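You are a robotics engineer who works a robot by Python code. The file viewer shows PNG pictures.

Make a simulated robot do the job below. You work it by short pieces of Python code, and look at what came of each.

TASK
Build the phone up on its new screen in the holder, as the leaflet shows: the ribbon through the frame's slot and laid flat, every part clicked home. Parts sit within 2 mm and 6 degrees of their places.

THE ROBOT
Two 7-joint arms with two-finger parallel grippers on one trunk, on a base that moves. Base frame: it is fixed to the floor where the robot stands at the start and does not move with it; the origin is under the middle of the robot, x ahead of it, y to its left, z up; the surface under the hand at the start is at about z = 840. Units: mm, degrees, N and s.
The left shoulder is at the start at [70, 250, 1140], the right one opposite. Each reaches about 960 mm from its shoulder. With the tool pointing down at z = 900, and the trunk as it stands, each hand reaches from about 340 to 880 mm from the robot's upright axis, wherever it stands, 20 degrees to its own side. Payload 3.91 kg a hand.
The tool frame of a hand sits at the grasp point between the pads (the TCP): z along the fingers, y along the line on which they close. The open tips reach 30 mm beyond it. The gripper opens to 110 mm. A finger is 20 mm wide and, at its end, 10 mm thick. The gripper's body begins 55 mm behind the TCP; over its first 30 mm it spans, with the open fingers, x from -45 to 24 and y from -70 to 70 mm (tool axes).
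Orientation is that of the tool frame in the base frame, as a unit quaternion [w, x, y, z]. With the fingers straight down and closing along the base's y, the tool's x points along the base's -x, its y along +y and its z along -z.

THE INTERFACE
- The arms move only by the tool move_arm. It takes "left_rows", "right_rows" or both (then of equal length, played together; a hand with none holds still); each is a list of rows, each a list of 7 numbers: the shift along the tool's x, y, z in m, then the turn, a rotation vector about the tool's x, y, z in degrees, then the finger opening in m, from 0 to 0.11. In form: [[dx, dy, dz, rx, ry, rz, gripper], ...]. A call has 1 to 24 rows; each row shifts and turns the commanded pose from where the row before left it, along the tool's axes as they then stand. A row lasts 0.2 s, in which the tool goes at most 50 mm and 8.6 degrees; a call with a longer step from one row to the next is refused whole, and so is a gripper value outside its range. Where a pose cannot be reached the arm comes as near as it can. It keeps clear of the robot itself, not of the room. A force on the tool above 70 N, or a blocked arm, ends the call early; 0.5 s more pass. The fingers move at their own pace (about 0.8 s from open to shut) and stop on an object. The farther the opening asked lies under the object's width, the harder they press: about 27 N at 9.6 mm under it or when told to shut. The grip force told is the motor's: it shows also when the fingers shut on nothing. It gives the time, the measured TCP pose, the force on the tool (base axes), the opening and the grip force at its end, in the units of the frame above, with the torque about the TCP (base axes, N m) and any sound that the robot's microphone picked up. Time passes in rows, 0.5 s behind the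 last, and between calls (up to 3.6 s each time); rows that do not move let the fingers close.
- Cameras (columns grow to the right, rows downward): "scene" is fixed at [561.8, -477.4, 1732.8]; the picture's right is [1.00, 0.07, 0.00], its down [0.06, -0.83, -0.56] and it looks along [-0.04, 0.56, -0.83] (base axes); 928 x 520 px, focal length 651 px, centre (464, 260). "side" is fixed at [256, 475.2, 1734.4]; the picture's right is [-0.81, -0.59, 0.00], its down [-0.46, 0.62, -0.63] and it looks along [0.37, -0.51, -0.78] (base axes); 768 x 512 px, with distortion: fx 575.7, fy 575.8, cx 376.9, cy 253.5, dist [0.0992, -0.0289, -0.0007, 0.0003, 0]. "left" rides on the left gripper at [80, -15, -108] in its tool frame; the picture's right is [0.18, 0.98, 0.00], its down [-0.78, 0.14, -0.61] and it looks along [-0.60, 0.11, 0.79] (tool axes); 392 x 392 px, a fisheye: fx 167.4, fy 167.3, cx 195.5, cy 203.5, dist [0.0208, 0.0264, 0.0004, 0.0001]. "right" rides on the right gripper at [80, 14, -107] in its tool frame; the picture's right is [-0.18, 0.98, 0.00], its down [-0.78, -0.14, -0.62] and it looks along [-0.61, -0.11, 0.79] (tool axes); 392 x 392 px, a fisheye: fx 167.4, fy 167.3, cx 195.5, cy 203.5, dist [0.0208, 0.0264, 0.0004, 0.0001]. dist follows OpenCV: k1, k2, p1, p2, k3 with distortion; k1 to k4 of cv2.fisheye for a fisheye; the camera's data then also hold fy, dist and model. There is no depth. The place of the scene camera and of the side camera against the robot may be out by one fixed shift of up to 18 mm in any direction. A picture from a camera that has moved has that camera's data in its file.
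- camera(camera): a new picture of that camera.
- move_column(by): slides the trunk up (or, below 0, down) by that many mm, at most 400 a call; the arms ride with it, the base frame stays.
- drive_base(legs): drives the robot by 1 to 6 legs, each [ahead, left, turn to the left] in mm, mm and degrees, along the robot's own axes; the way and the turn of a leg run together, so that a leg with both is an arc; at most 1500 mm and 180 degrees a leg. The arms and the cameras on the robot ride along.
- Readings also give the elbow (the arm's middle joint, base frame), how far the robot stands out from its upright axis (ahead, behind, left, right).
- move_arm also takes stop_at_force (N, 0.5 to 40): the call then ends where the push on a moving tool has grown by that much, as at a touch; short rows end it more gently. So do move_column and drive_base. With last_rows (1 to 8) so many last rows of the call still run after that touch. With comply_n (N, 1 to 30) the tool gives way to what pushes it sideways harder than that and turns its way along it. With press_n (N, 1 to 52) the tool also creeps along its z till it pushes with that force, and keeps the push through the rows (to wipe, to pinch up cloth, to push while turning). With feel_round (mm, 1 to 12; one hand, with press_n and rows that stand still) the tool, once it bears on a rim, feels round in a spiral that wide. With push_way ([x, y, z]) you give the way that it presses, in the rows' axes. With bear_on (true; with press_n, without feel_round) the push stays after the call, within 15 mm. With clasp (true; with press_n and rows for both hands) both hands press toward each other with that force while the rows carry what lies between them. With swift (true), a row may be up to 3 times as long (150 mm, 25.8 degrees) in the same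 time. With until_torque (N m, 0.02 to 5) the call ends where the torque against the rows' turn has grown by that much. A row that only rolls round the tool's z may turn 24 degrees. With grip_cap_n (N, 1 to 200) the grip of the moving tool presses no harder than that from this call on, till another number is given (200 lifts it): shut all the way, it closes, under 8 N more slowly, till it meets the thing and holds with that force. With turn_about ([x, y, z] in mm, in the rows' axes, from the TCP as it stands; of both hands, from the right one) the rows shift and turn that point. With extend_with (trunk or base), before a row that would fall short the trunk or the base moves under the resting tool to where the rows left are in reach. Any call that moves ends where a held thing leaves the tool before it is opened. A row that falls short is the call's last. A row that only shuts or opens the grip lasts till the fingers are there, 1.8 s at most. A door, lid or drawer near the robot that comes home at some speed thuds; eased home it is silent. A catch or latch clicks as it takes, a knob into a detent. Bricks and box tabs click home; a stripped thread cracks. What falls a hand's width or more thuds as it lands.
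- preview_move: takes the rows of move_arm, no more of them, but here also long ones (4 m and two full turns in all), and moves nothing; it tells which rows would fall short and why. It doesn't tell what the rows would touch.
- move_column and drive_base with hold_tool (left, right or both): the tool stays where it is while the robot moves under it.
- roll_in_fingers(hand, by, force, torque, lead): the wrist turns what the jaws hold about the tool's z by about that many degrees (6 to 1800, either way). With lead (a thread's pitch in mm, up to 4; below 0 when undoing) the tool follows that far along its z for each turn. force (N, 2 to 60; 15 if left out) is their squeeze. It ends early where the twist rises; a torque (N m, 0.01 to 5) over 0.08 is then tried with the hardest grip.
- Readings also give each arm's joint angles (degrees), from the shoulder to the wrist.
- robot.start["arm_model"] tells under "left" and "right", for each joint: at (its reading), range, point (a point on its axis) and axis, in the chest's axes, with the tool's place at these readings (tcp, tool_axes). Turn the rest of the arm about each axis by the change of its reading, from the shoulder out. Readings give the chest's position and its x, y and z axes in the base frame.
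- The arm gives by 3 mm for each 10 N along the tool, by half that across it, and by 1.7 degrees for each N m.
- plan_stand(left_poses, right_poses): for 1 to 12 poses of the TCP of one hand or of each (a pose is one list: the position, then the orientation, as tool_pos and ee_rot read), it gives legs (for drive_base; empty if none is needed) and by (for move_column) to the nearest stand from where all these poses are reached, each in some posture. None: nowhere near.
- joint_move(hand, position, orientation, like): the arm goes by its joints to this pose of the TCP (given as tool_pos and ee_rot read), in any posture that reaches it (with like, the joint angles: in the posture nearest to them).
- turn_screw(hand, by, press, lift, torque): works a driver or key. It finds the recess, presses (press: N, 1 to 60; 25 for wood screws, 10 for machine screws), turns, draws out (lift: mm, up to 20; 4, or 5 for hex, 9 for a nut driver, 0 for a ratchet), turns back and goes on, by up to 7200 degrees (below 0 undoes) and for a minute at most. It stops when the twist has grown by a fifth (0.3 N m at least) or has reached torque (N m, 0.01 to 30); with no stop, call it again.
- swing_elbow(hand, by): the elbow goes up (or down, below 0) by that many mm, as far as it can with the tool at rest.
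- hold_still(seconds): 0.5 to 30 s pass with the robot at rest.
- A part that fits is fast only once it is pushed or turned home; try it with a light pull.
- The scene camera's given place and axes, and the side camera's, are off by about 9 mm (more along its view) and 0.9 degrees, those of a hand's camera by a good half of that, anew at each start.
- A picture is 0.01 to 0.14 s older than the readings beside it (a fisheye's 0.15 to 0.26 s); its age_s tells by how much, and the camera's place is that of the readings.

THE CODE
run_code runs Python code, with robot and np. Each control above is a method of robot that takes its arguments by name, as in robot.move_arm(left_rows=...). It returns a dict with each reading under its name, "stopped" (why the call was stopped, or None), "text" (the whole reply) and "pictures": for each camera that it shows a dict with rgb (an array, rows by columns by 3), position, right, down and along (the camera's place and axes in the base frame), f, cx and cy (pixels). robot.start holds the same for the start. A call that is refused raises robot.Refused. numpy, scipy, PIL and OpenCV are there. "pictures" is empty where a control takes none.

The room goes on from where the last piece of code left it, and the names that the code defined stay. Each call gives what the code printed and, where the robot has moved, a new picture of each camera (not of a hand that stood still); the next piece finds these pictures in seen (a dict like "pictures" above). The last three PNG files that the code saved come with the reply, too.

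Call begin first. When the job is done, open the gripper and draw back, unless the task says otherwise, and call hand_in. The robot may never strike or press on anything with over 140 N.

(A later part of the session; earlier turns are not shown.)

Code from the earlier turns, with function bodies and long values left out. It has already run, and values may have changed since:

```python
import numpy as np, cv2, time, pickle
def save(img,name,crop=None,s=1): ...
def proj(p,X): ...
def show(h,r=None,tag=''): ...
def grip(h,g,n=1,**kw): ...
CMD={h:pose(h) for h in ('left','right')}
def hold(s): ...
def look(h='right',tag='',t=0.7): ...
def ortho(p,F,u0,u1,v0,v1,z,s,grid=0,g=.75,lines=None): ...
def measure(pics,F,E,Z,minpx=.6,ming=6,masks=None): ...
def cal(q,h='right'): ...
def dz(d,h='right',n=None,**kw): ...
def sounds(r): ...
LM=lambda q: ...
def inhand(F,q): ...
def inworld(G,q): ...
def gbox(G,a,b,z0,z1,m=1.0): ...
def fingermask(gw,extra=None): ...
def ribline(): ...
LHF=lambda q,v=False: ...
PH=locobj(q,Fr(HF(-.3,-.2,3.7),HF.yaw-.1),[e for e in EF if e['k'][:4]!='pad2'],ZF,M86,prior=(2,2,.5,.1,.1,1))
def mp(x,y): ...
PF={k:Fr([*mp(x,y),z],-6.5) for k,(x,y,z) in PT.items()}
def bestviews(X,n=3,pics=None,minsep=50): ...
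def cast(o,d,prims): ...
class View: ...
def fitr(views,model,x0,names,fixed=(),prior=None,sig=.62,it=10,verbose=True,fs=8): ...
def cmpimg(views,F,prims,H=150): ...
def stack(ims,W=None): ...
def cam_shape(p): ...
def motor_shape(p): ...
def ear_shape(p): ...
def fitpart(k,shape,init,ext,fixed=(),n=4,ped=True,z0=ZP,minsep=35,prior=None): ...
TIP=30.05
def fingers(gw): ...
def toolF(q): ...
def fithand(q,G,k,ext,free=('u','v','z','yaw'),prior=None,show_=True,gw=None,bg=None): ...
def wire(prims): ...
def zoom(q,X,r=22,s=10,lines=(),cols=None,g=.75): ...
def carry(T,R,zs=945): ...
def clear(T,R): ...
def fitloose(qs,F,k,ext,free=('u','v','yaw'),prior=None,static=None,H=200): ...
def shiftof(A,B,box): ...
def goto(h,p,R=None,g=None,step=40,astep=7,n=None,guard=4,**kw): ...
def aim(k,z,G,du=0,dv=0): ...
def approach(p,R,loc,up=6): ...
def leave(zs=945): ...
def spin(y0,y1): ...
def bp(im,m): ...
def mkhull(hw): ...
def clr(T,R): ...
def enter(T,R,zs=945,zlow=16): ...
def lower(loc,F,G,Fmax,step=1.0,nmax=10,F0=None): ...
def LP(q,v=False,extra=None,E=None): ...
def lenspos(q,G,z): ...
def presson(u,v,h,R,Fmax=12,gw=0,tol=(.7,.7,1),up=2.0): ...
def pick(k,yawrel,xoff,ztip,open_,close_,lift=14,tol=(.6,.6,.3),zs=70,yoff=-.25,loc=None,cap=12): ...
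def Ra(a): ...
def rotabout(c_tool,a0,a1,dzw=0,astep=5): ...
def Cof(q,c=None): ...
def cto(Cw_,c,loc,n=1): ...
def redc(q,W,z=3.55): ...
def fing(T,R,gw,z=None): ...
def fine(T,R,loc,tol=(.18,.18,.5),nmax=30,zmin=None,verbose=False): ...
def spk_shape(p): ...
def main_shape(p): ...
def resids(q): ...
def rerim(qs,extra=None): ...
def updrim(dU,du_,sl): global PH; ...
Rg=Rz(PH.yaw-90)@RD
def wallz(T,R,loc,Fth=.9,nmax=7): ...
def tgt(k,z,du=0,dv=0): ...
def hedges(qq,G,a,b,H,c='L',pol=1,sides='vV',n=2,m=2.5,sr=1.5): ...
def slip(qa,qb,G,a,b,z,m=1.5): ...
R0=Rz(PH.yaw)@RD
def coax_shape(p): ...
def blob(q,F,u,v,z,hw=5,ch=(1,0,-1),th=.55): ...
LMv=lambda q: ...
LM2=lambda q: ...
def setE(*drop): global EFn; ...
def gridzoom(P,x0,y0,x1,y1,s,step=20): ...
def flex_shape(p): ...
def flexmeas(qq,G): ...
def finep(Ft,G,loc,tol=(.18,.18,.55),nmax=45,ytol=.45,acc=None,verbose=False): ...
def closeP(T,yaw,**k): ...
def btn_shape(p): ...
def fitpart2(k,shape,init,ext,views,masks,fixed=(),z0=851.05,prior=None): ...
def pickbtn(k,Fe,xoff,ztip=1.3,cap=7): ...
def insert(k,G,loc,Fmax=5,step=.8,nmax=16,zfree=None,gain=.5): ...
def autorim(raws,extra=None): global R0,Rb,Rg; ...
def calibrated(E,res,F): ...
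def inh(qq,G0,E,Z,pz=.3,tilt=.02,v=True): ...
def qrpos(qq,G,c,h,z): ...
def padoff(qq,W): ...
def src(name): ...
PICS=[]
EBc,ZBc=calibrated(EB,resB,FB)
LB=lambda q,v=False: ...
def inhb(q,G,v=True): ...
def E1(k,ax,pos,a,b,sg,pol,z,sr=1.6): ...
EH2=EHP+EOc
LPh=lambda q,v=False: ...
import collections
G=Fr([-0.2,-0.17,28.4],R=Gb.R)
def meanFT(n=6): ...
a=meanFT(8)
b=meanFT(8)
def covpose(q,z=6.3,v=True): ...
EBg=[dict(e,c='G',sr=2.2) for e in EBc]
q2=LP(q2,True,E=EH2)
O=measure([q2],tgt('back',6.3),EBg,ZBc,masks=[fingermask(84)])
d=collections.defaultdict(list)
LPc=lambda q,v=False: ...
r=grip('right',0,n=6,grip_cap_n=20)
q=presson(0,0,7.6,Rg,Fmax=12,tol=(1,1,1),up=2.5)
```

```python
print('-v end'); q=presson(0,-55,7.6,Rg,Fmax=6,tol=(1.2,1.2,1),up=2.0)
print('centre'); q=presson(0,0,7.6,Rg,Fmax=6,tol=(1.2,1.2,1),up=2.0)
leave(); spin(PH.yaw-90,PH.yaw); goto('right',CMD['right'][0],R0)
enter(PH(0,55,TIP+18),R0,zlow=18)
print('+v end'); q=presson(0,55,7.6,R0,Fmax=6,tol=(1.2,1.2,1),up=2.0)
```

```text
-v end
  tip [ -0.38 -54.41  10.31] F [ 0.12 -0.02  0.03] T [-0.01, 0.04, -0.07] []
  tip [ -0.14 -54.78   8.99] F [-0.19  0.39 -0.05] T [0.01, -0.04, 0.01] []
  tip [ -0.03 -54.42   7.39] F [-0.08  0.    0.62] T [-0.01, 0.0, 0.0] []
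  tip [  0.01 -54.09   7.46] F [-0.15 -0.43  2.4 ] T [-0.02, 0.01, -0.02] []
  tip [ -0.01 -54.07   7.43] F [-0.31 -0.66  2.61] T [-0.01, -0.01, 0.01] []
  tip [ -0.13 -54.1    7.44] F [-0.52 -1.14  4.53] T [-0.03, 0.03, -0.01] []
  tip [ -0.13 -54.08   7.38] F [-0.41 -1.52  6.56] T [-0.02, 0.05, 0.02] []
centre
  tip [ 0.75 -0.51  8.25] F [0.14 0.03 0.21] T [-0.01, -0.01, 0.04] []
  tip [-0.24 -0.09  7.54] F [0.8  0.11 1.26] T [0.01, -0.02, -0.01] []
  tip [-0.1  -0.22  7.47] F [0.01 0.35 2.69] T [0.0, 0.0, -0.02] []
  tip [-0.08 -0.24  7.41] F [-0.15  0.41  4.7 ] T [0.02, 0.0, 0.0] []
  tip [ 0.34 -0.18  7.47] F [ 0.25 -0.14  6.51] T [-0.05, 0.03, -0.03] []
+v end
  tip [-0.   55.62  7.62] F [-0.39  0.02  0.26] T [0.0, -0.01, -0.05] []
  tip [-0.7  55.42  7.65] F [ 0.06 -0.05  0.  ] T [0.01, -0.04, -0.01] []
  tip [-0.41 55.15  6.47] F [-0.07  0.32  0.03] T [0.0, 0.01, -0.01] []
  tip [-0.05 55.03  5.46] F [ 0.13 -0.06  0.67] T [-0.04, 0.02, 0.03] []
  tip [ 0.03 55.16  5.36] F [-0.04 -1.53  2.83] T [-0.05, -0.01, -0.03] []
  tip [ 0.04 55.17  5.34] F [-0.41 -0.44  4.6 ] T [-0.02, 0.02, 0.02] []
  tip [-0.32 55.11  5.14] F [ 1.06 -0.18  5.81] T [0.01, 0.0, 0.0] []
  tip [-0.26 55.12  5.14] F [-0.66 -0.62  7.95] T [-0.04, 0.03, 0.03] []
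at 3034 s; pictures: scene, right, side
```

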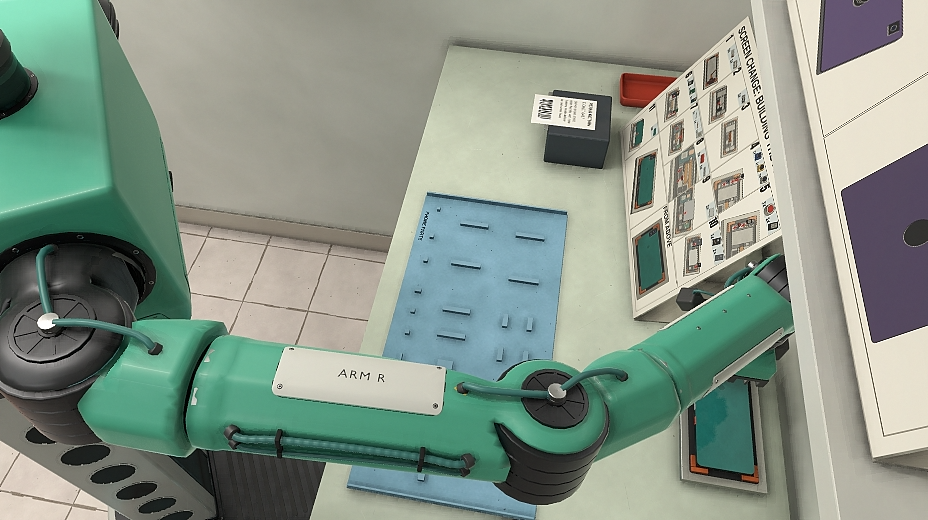

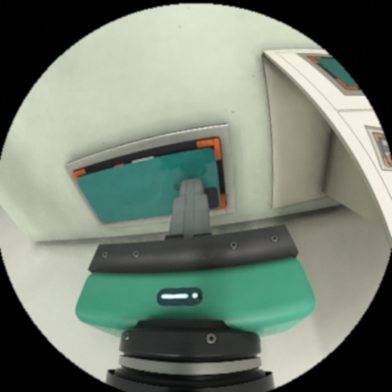

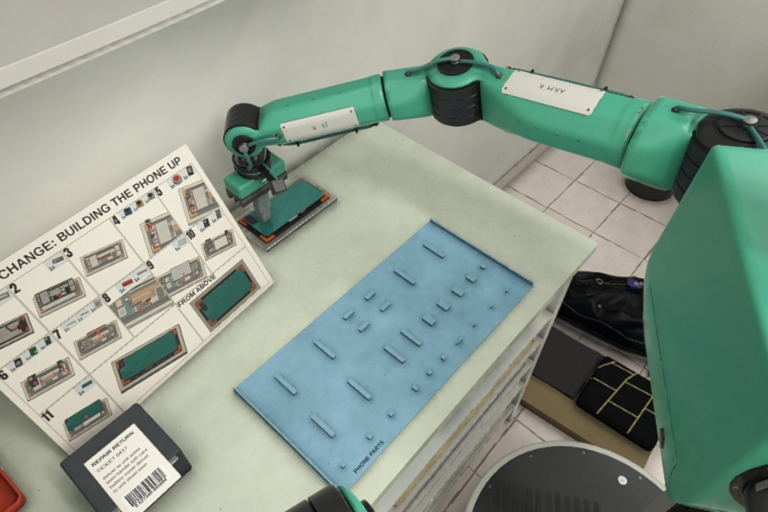

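```python
for p in PICS[-40:]:
    c=cal(p); l=PH.inv(c['Tp'])-[0,0,TIP]
    if l[2]<8.2: print(l.round(2), 'yaw',round(float(np.degrees(np.arctan2(c['TR'][1,0],c['TR'][0,0])))))
qq=LP(PICS[-1],True); d=collections.defaultdict(list)
for o,r_ in zip(qq['O'],qq['resid']): d[o['k']].append(round(float(r_),2))
print(dict(d))
goto('right',PH(0,55,TIP+18),step=8); goto('right',PH(0,0,TIP+18),step=15); grip('right',90)
goto('right',PH(-55,0,TIP+14),step=15); s1=look()
goto('right',PH(-95,0,TIP+12),step=15); s2=look()
save(zoom(cal(s1),PH(-20,0,3),r=100,s=6),'a.png'); save(zoom(cal(s2),PH(-20,0,3),r=90,s=6),'b.png')
```

```text
[0.02 0.77 8.12] yaw 84
[-0.58  1.15  8.12] yaw 84
[-0.28  1.01  7.65] yaw 84
[ -0.24 -53.99   7.12] yaw 84
[ -0.21 -53.88   7.13] yaw 84
[ -0.22 -53.83   7.08] yaw 84
[ -0.06 -53.82   7.05] yaw 84
[ -0.11 -53.83   7.  ] yaw 84
[-0.48  0.42  8.07] yaw 84
[-0.14  0.06  7.99] yaw 84
[-0.32  1.16  6.29] yaw 84
[-0.45  0.95  6.32] yaw 84
[-0.45  0.95  6.27] yaw 84
[0.15 1.01 6.19] yaw 84
[-1.82 55.52  7.88] yaw 173
[-1.17 55.53  7.2 ] yaw 173
[-1.19 55.23  7.15] yaw 173
[-1.12 55.09  7.1 ] yaw 173
[-1.01 55.14  6.89] yaw 173
[-1.02 55.2   6.81] yaw 173
 LP [-0.26 55.12 35.19] (16, 8) res 0.034 off [ 0.75 -0.16 -1.68]
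{'hout.u': [0.02, 0.05, 0.0, 0.03, 0.03, -0.01, 0.01, 0.01, 0.03, 0.0, 0.02, 0.06, -0.0, -0.03], 'hout.V': [-0.07, 0.01, -0.1, 0.03], 'orA.V': [-0.08, -0.13], 'orB.V': [0.08, 0.11], 'orA.U': [0.05], 'orB.u': [-0.27, -0.2], 'orB.v': [0.34]}
at 3040 s; pictures: scene, right, side, a.png, b.png
```

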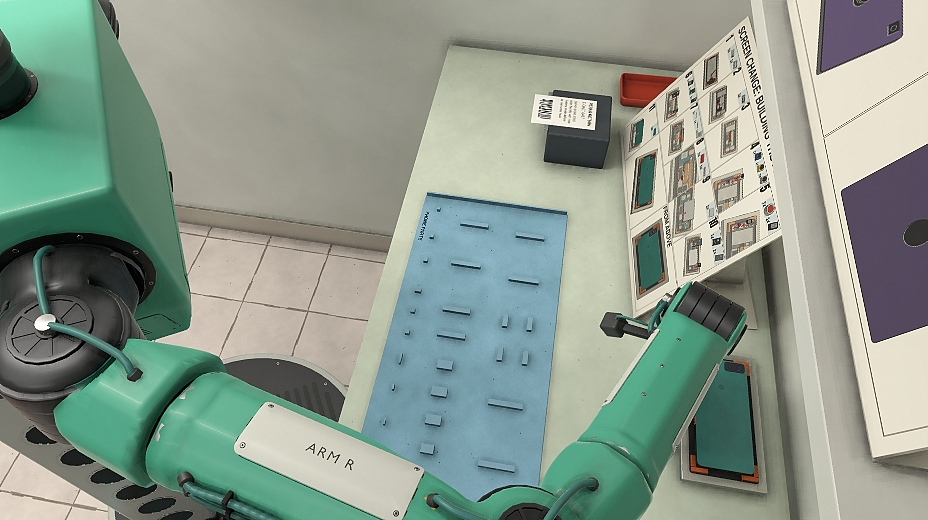

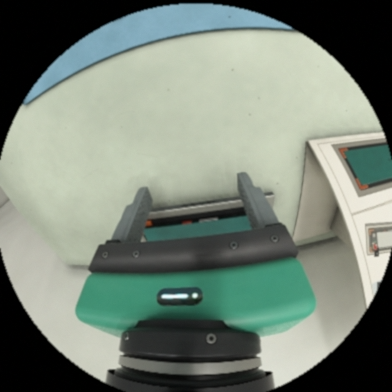

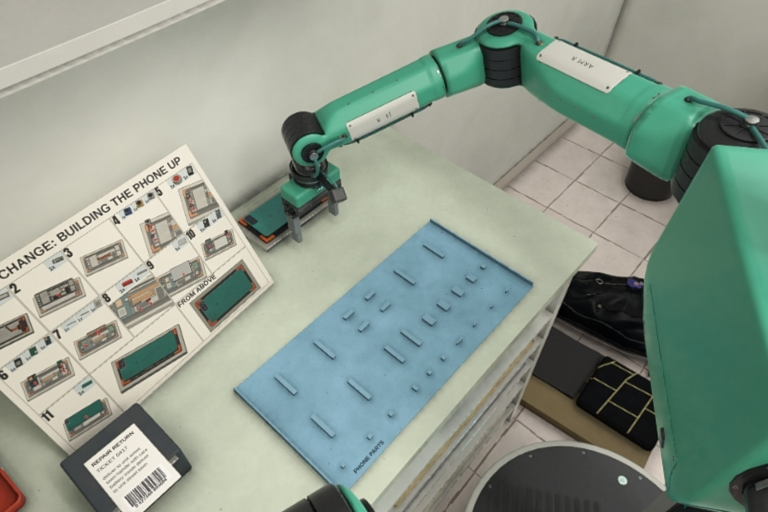

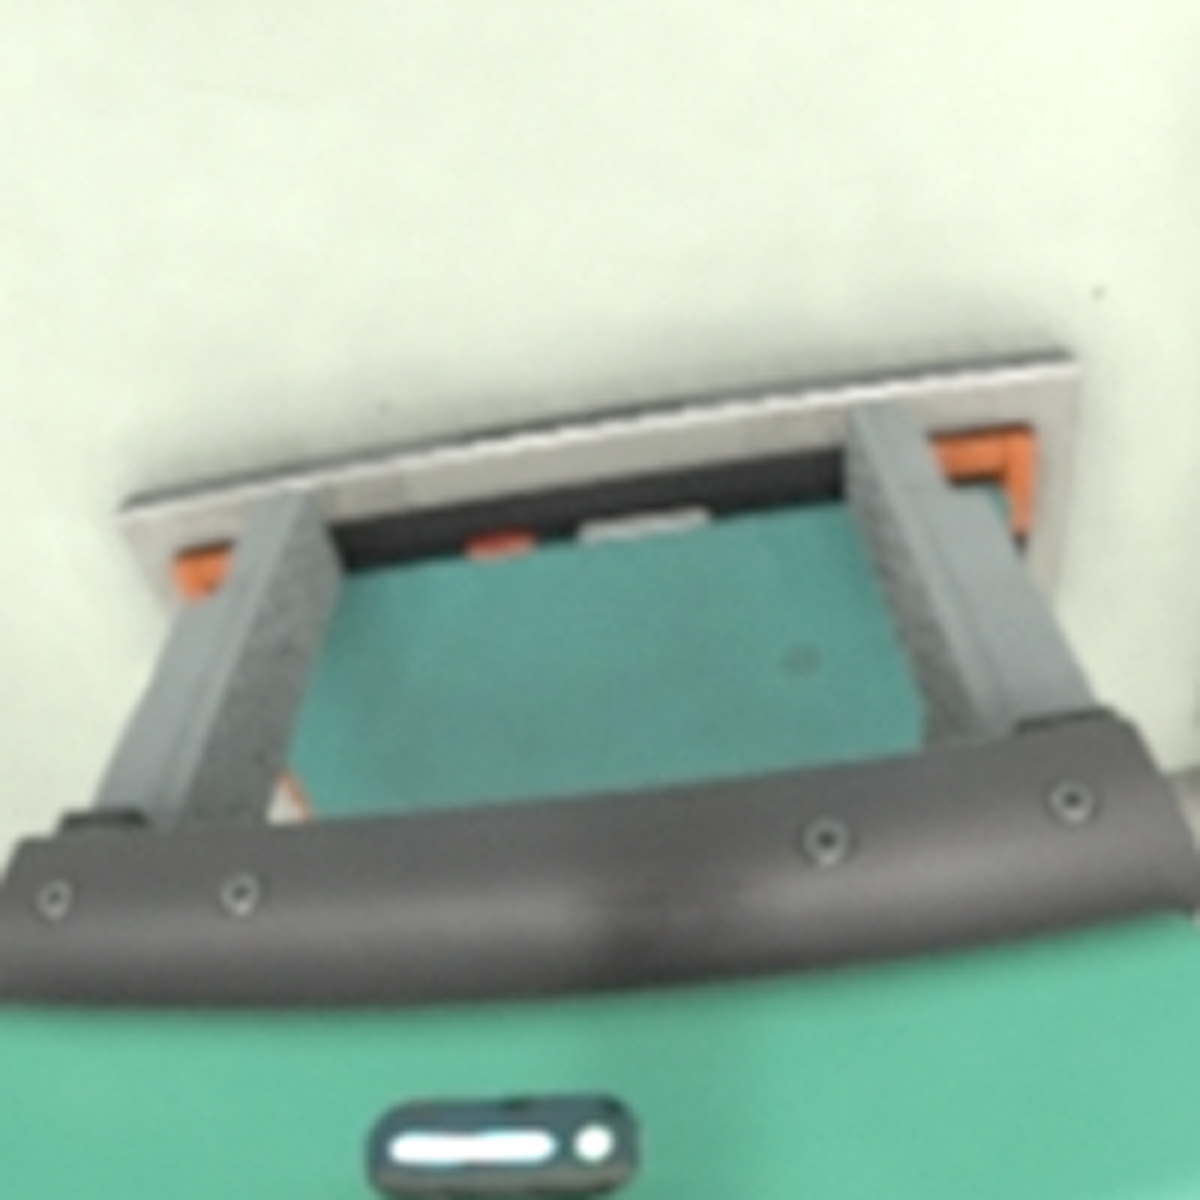

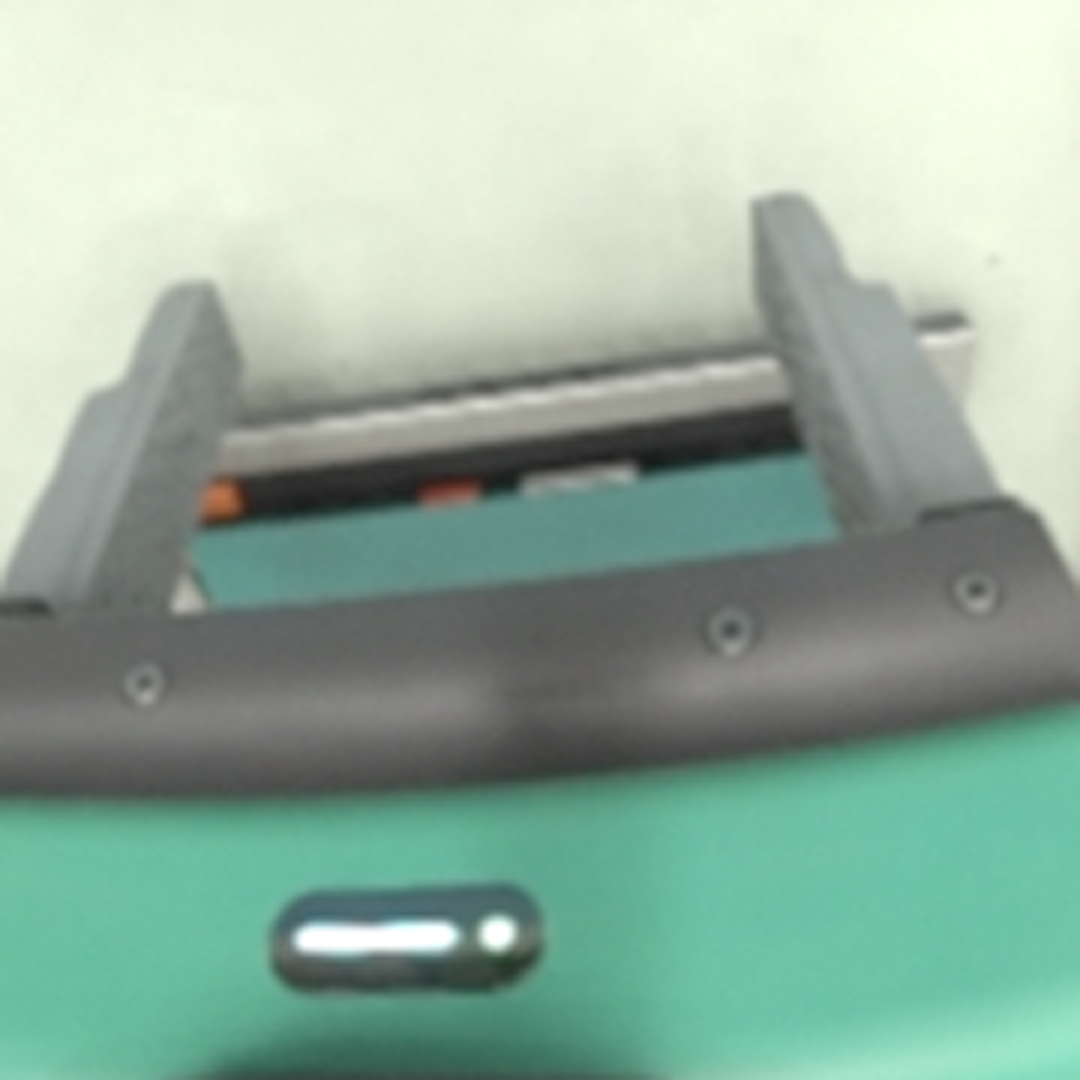

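```python
grip('right',100)
p=CMD['right'][0]; goto('right',[p[0],p[1],960],step=20)
goto('right',[*PH(-170,-40,0)[:2],980],step=25)
goto('right',[560,-330,1030],step=30); r=hold(1.5); show('right')
def crop(p,box,s):
    im=p['rgb'][box[1]:box[3],box[0]:box[2]]; return cv2.resize(np.ascontiguousarray(im),None,fx=s,fy=s,interpolation=cv2.INTER_CUBIC)
sc=robot.camera(camera='scene')['pictures']['scene']; sd=robot.camera(camera='side')['pictures']['side']
save(crop(sc,(600,130,800,510),3),'a.png'); save(crop(sd,(20,140,350,460),3),'b.png')
st=robot.start['pictures']['scene']; save(np.vstack([st['rgb'],sc['rgb']]),'c.png')
```

```text
right p [ 559.1 -328.2 1032.8] rot [ 0.23 -0.11 -6.65] F [-0.2  0.  -0.6] w 99.4 g 0.1 |
at 3047 s; pictures: scene, right, side, a.png, b.png, c.png
```

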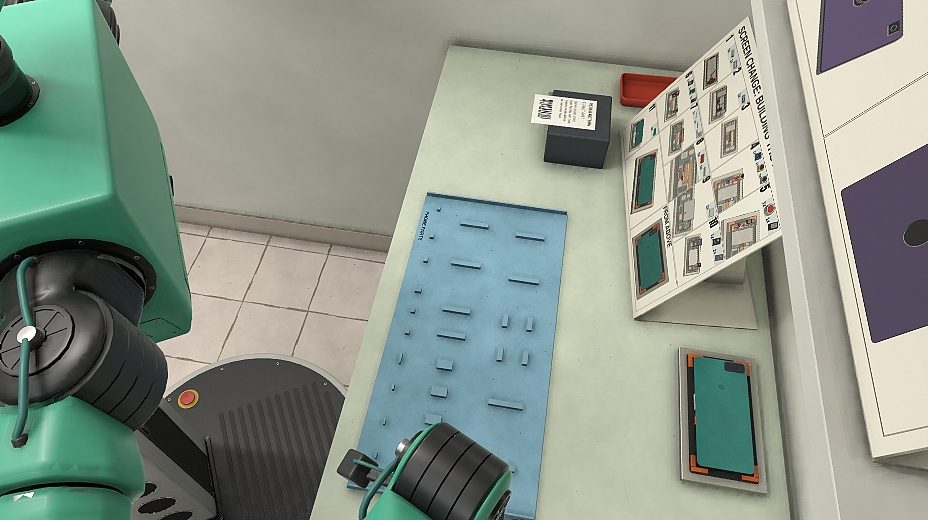

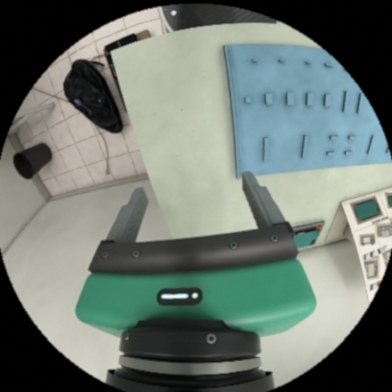

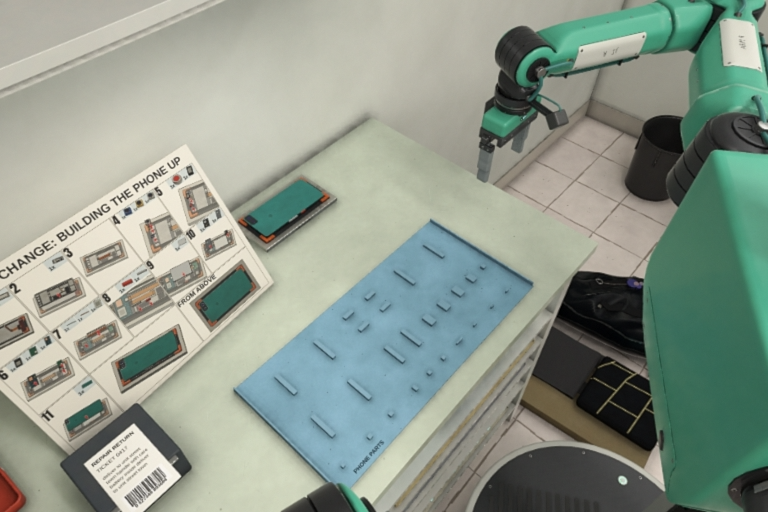

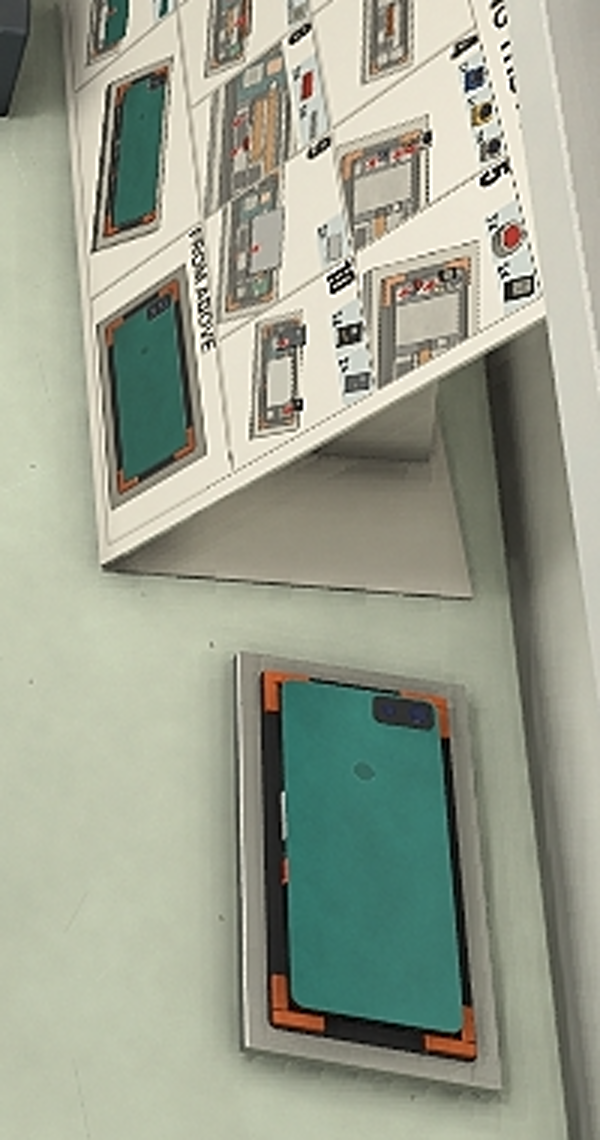

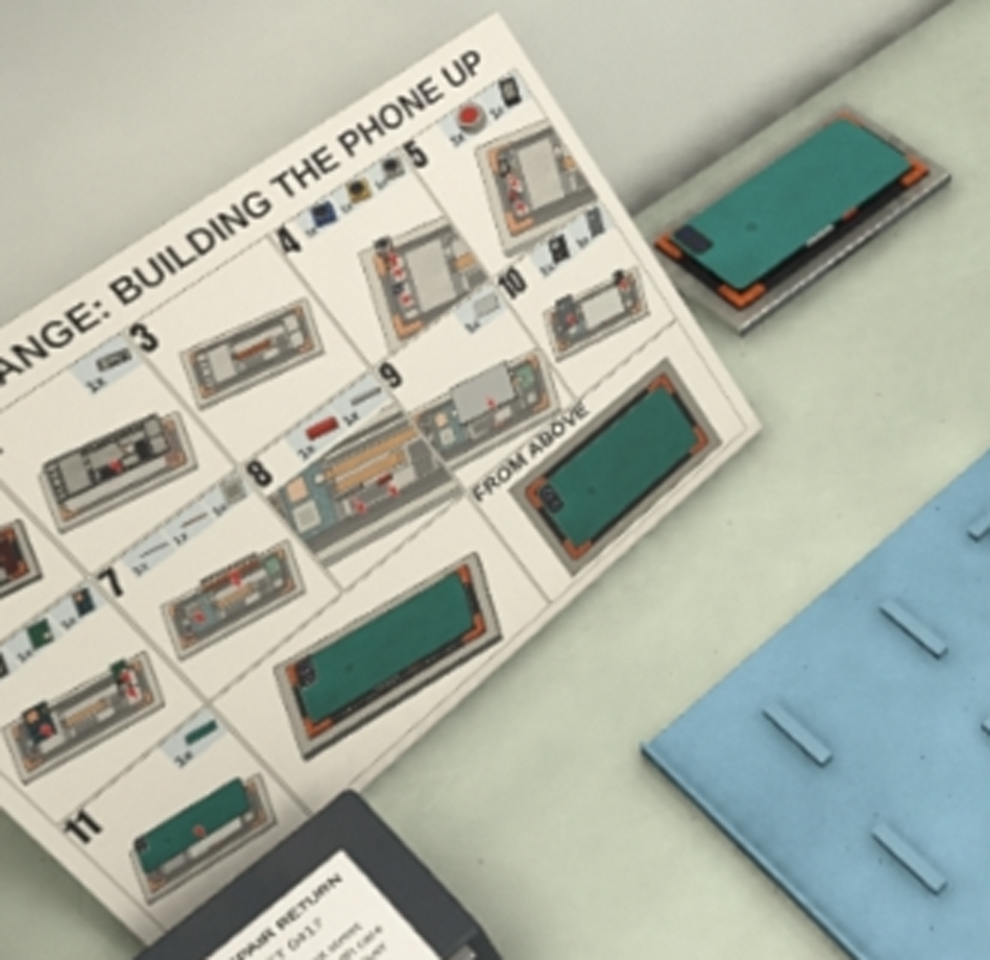

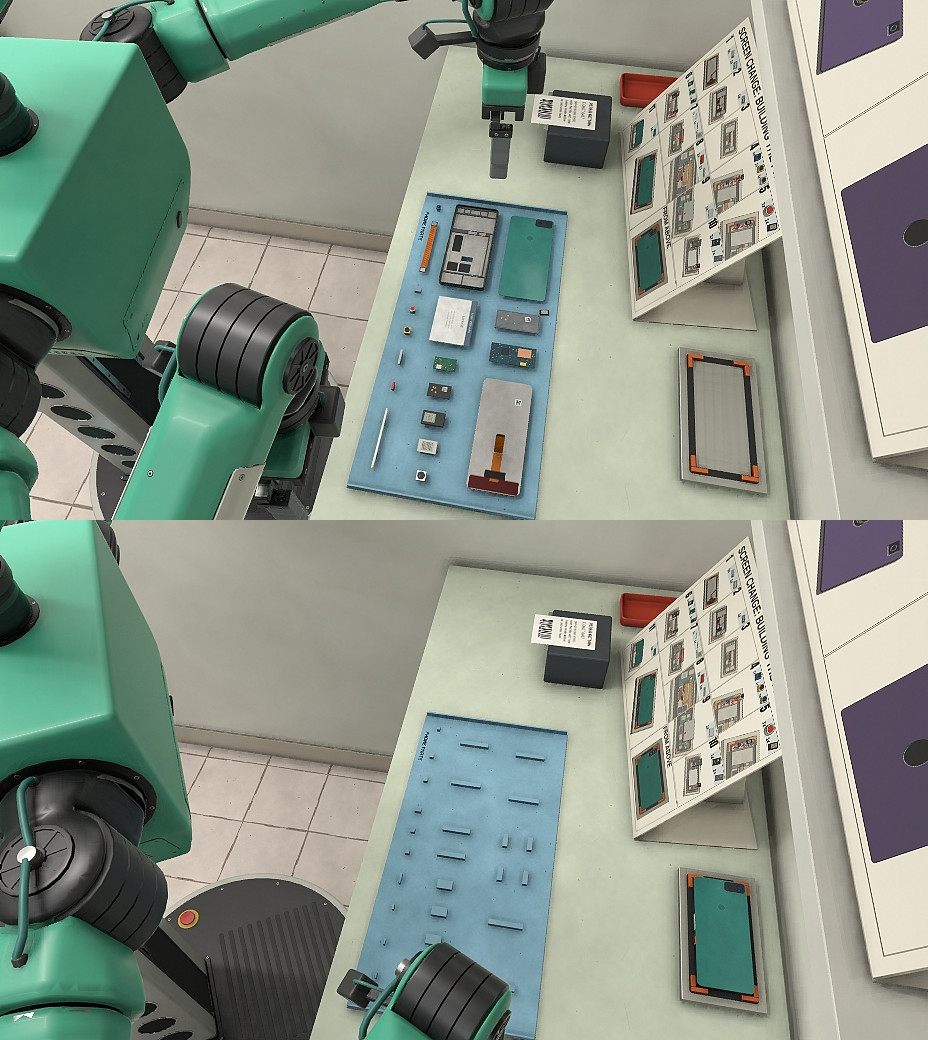

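```python
save(np.hstack([crop(st,(345,185,575,520),3),crop(sc,(345,185,575,520),3)]),'a.png')
X=[(k,proj(st,F_.o).round()) for k,F_ in PF.items()]
print(X)
```

```text
[('cam_b', array([452., 198.])), ('cam_y', array([422., 320.])), ('cam_s', array([436., 464.])), ('motor', array([433., 279.])), ('ear', array([558., 303.])), ('spk', array([448., 408.])), ('sub', array([459., 353.])), ('main', array([526., 345.])), ('shield', array([442., 435.])), ('cov_s', array([454., 380.])), ('cov_b', array([531., 312.])), ('vol', array([415., 347.])), ('pow', array([408., 375.])), ('coax', array([395., 426.])), ('flex', array([443., 237.])), ('batt', array([468., 311.])), ('back', array([541., 247.])), ('motor_ud', array([417., 301.])), ('ped', array([432., 282.])), ('back_top', array([541., 246.]))]
at 3047 s; pictures: a.png
```

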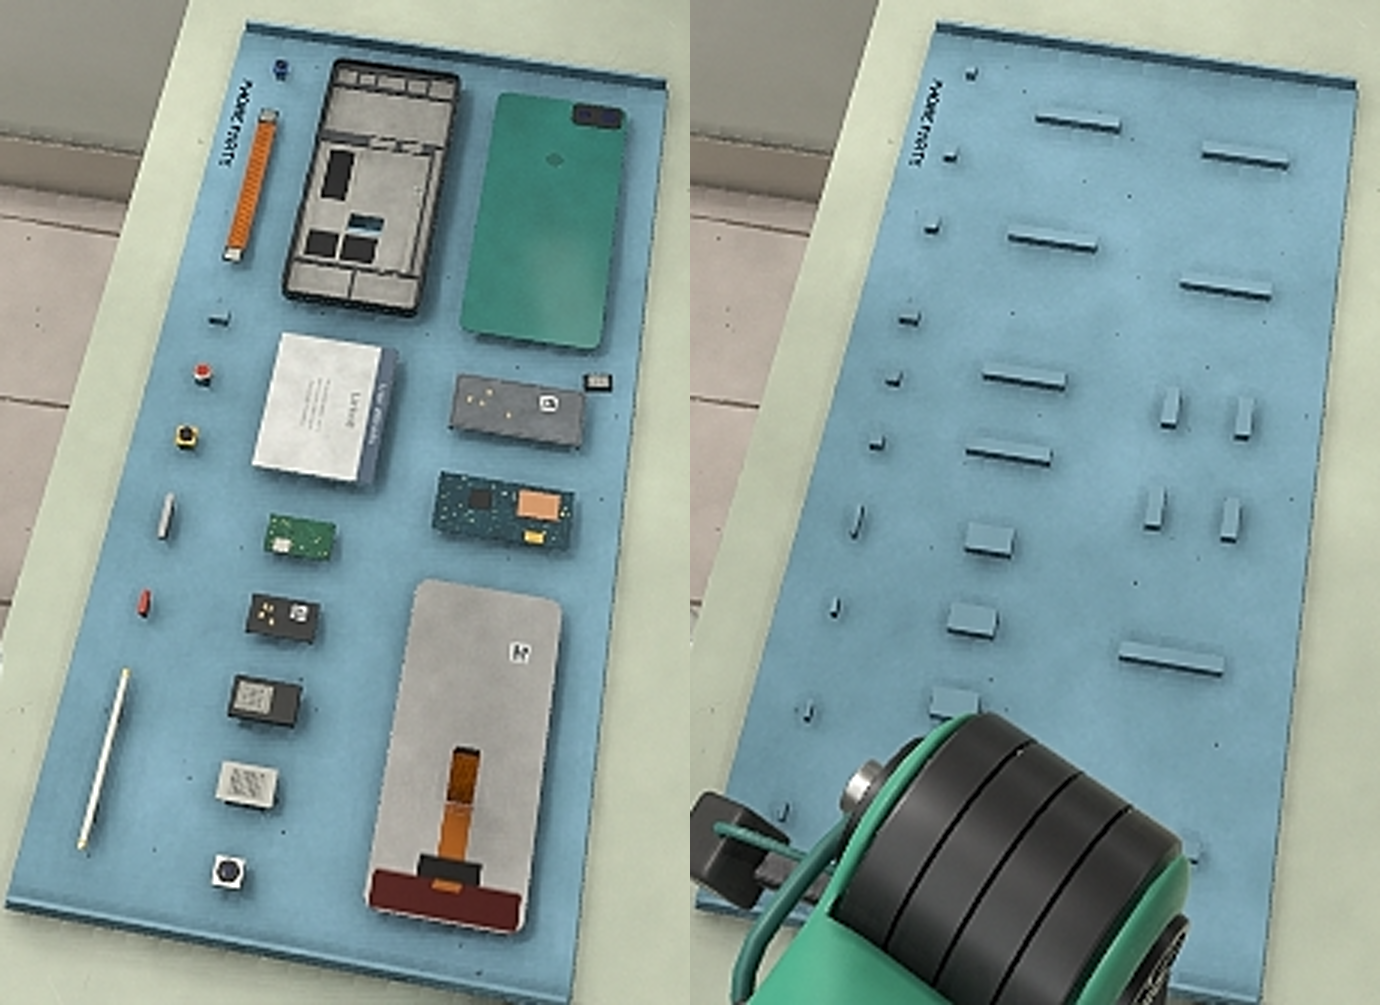

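Request:
hand_in()

```text
Handed in.
```

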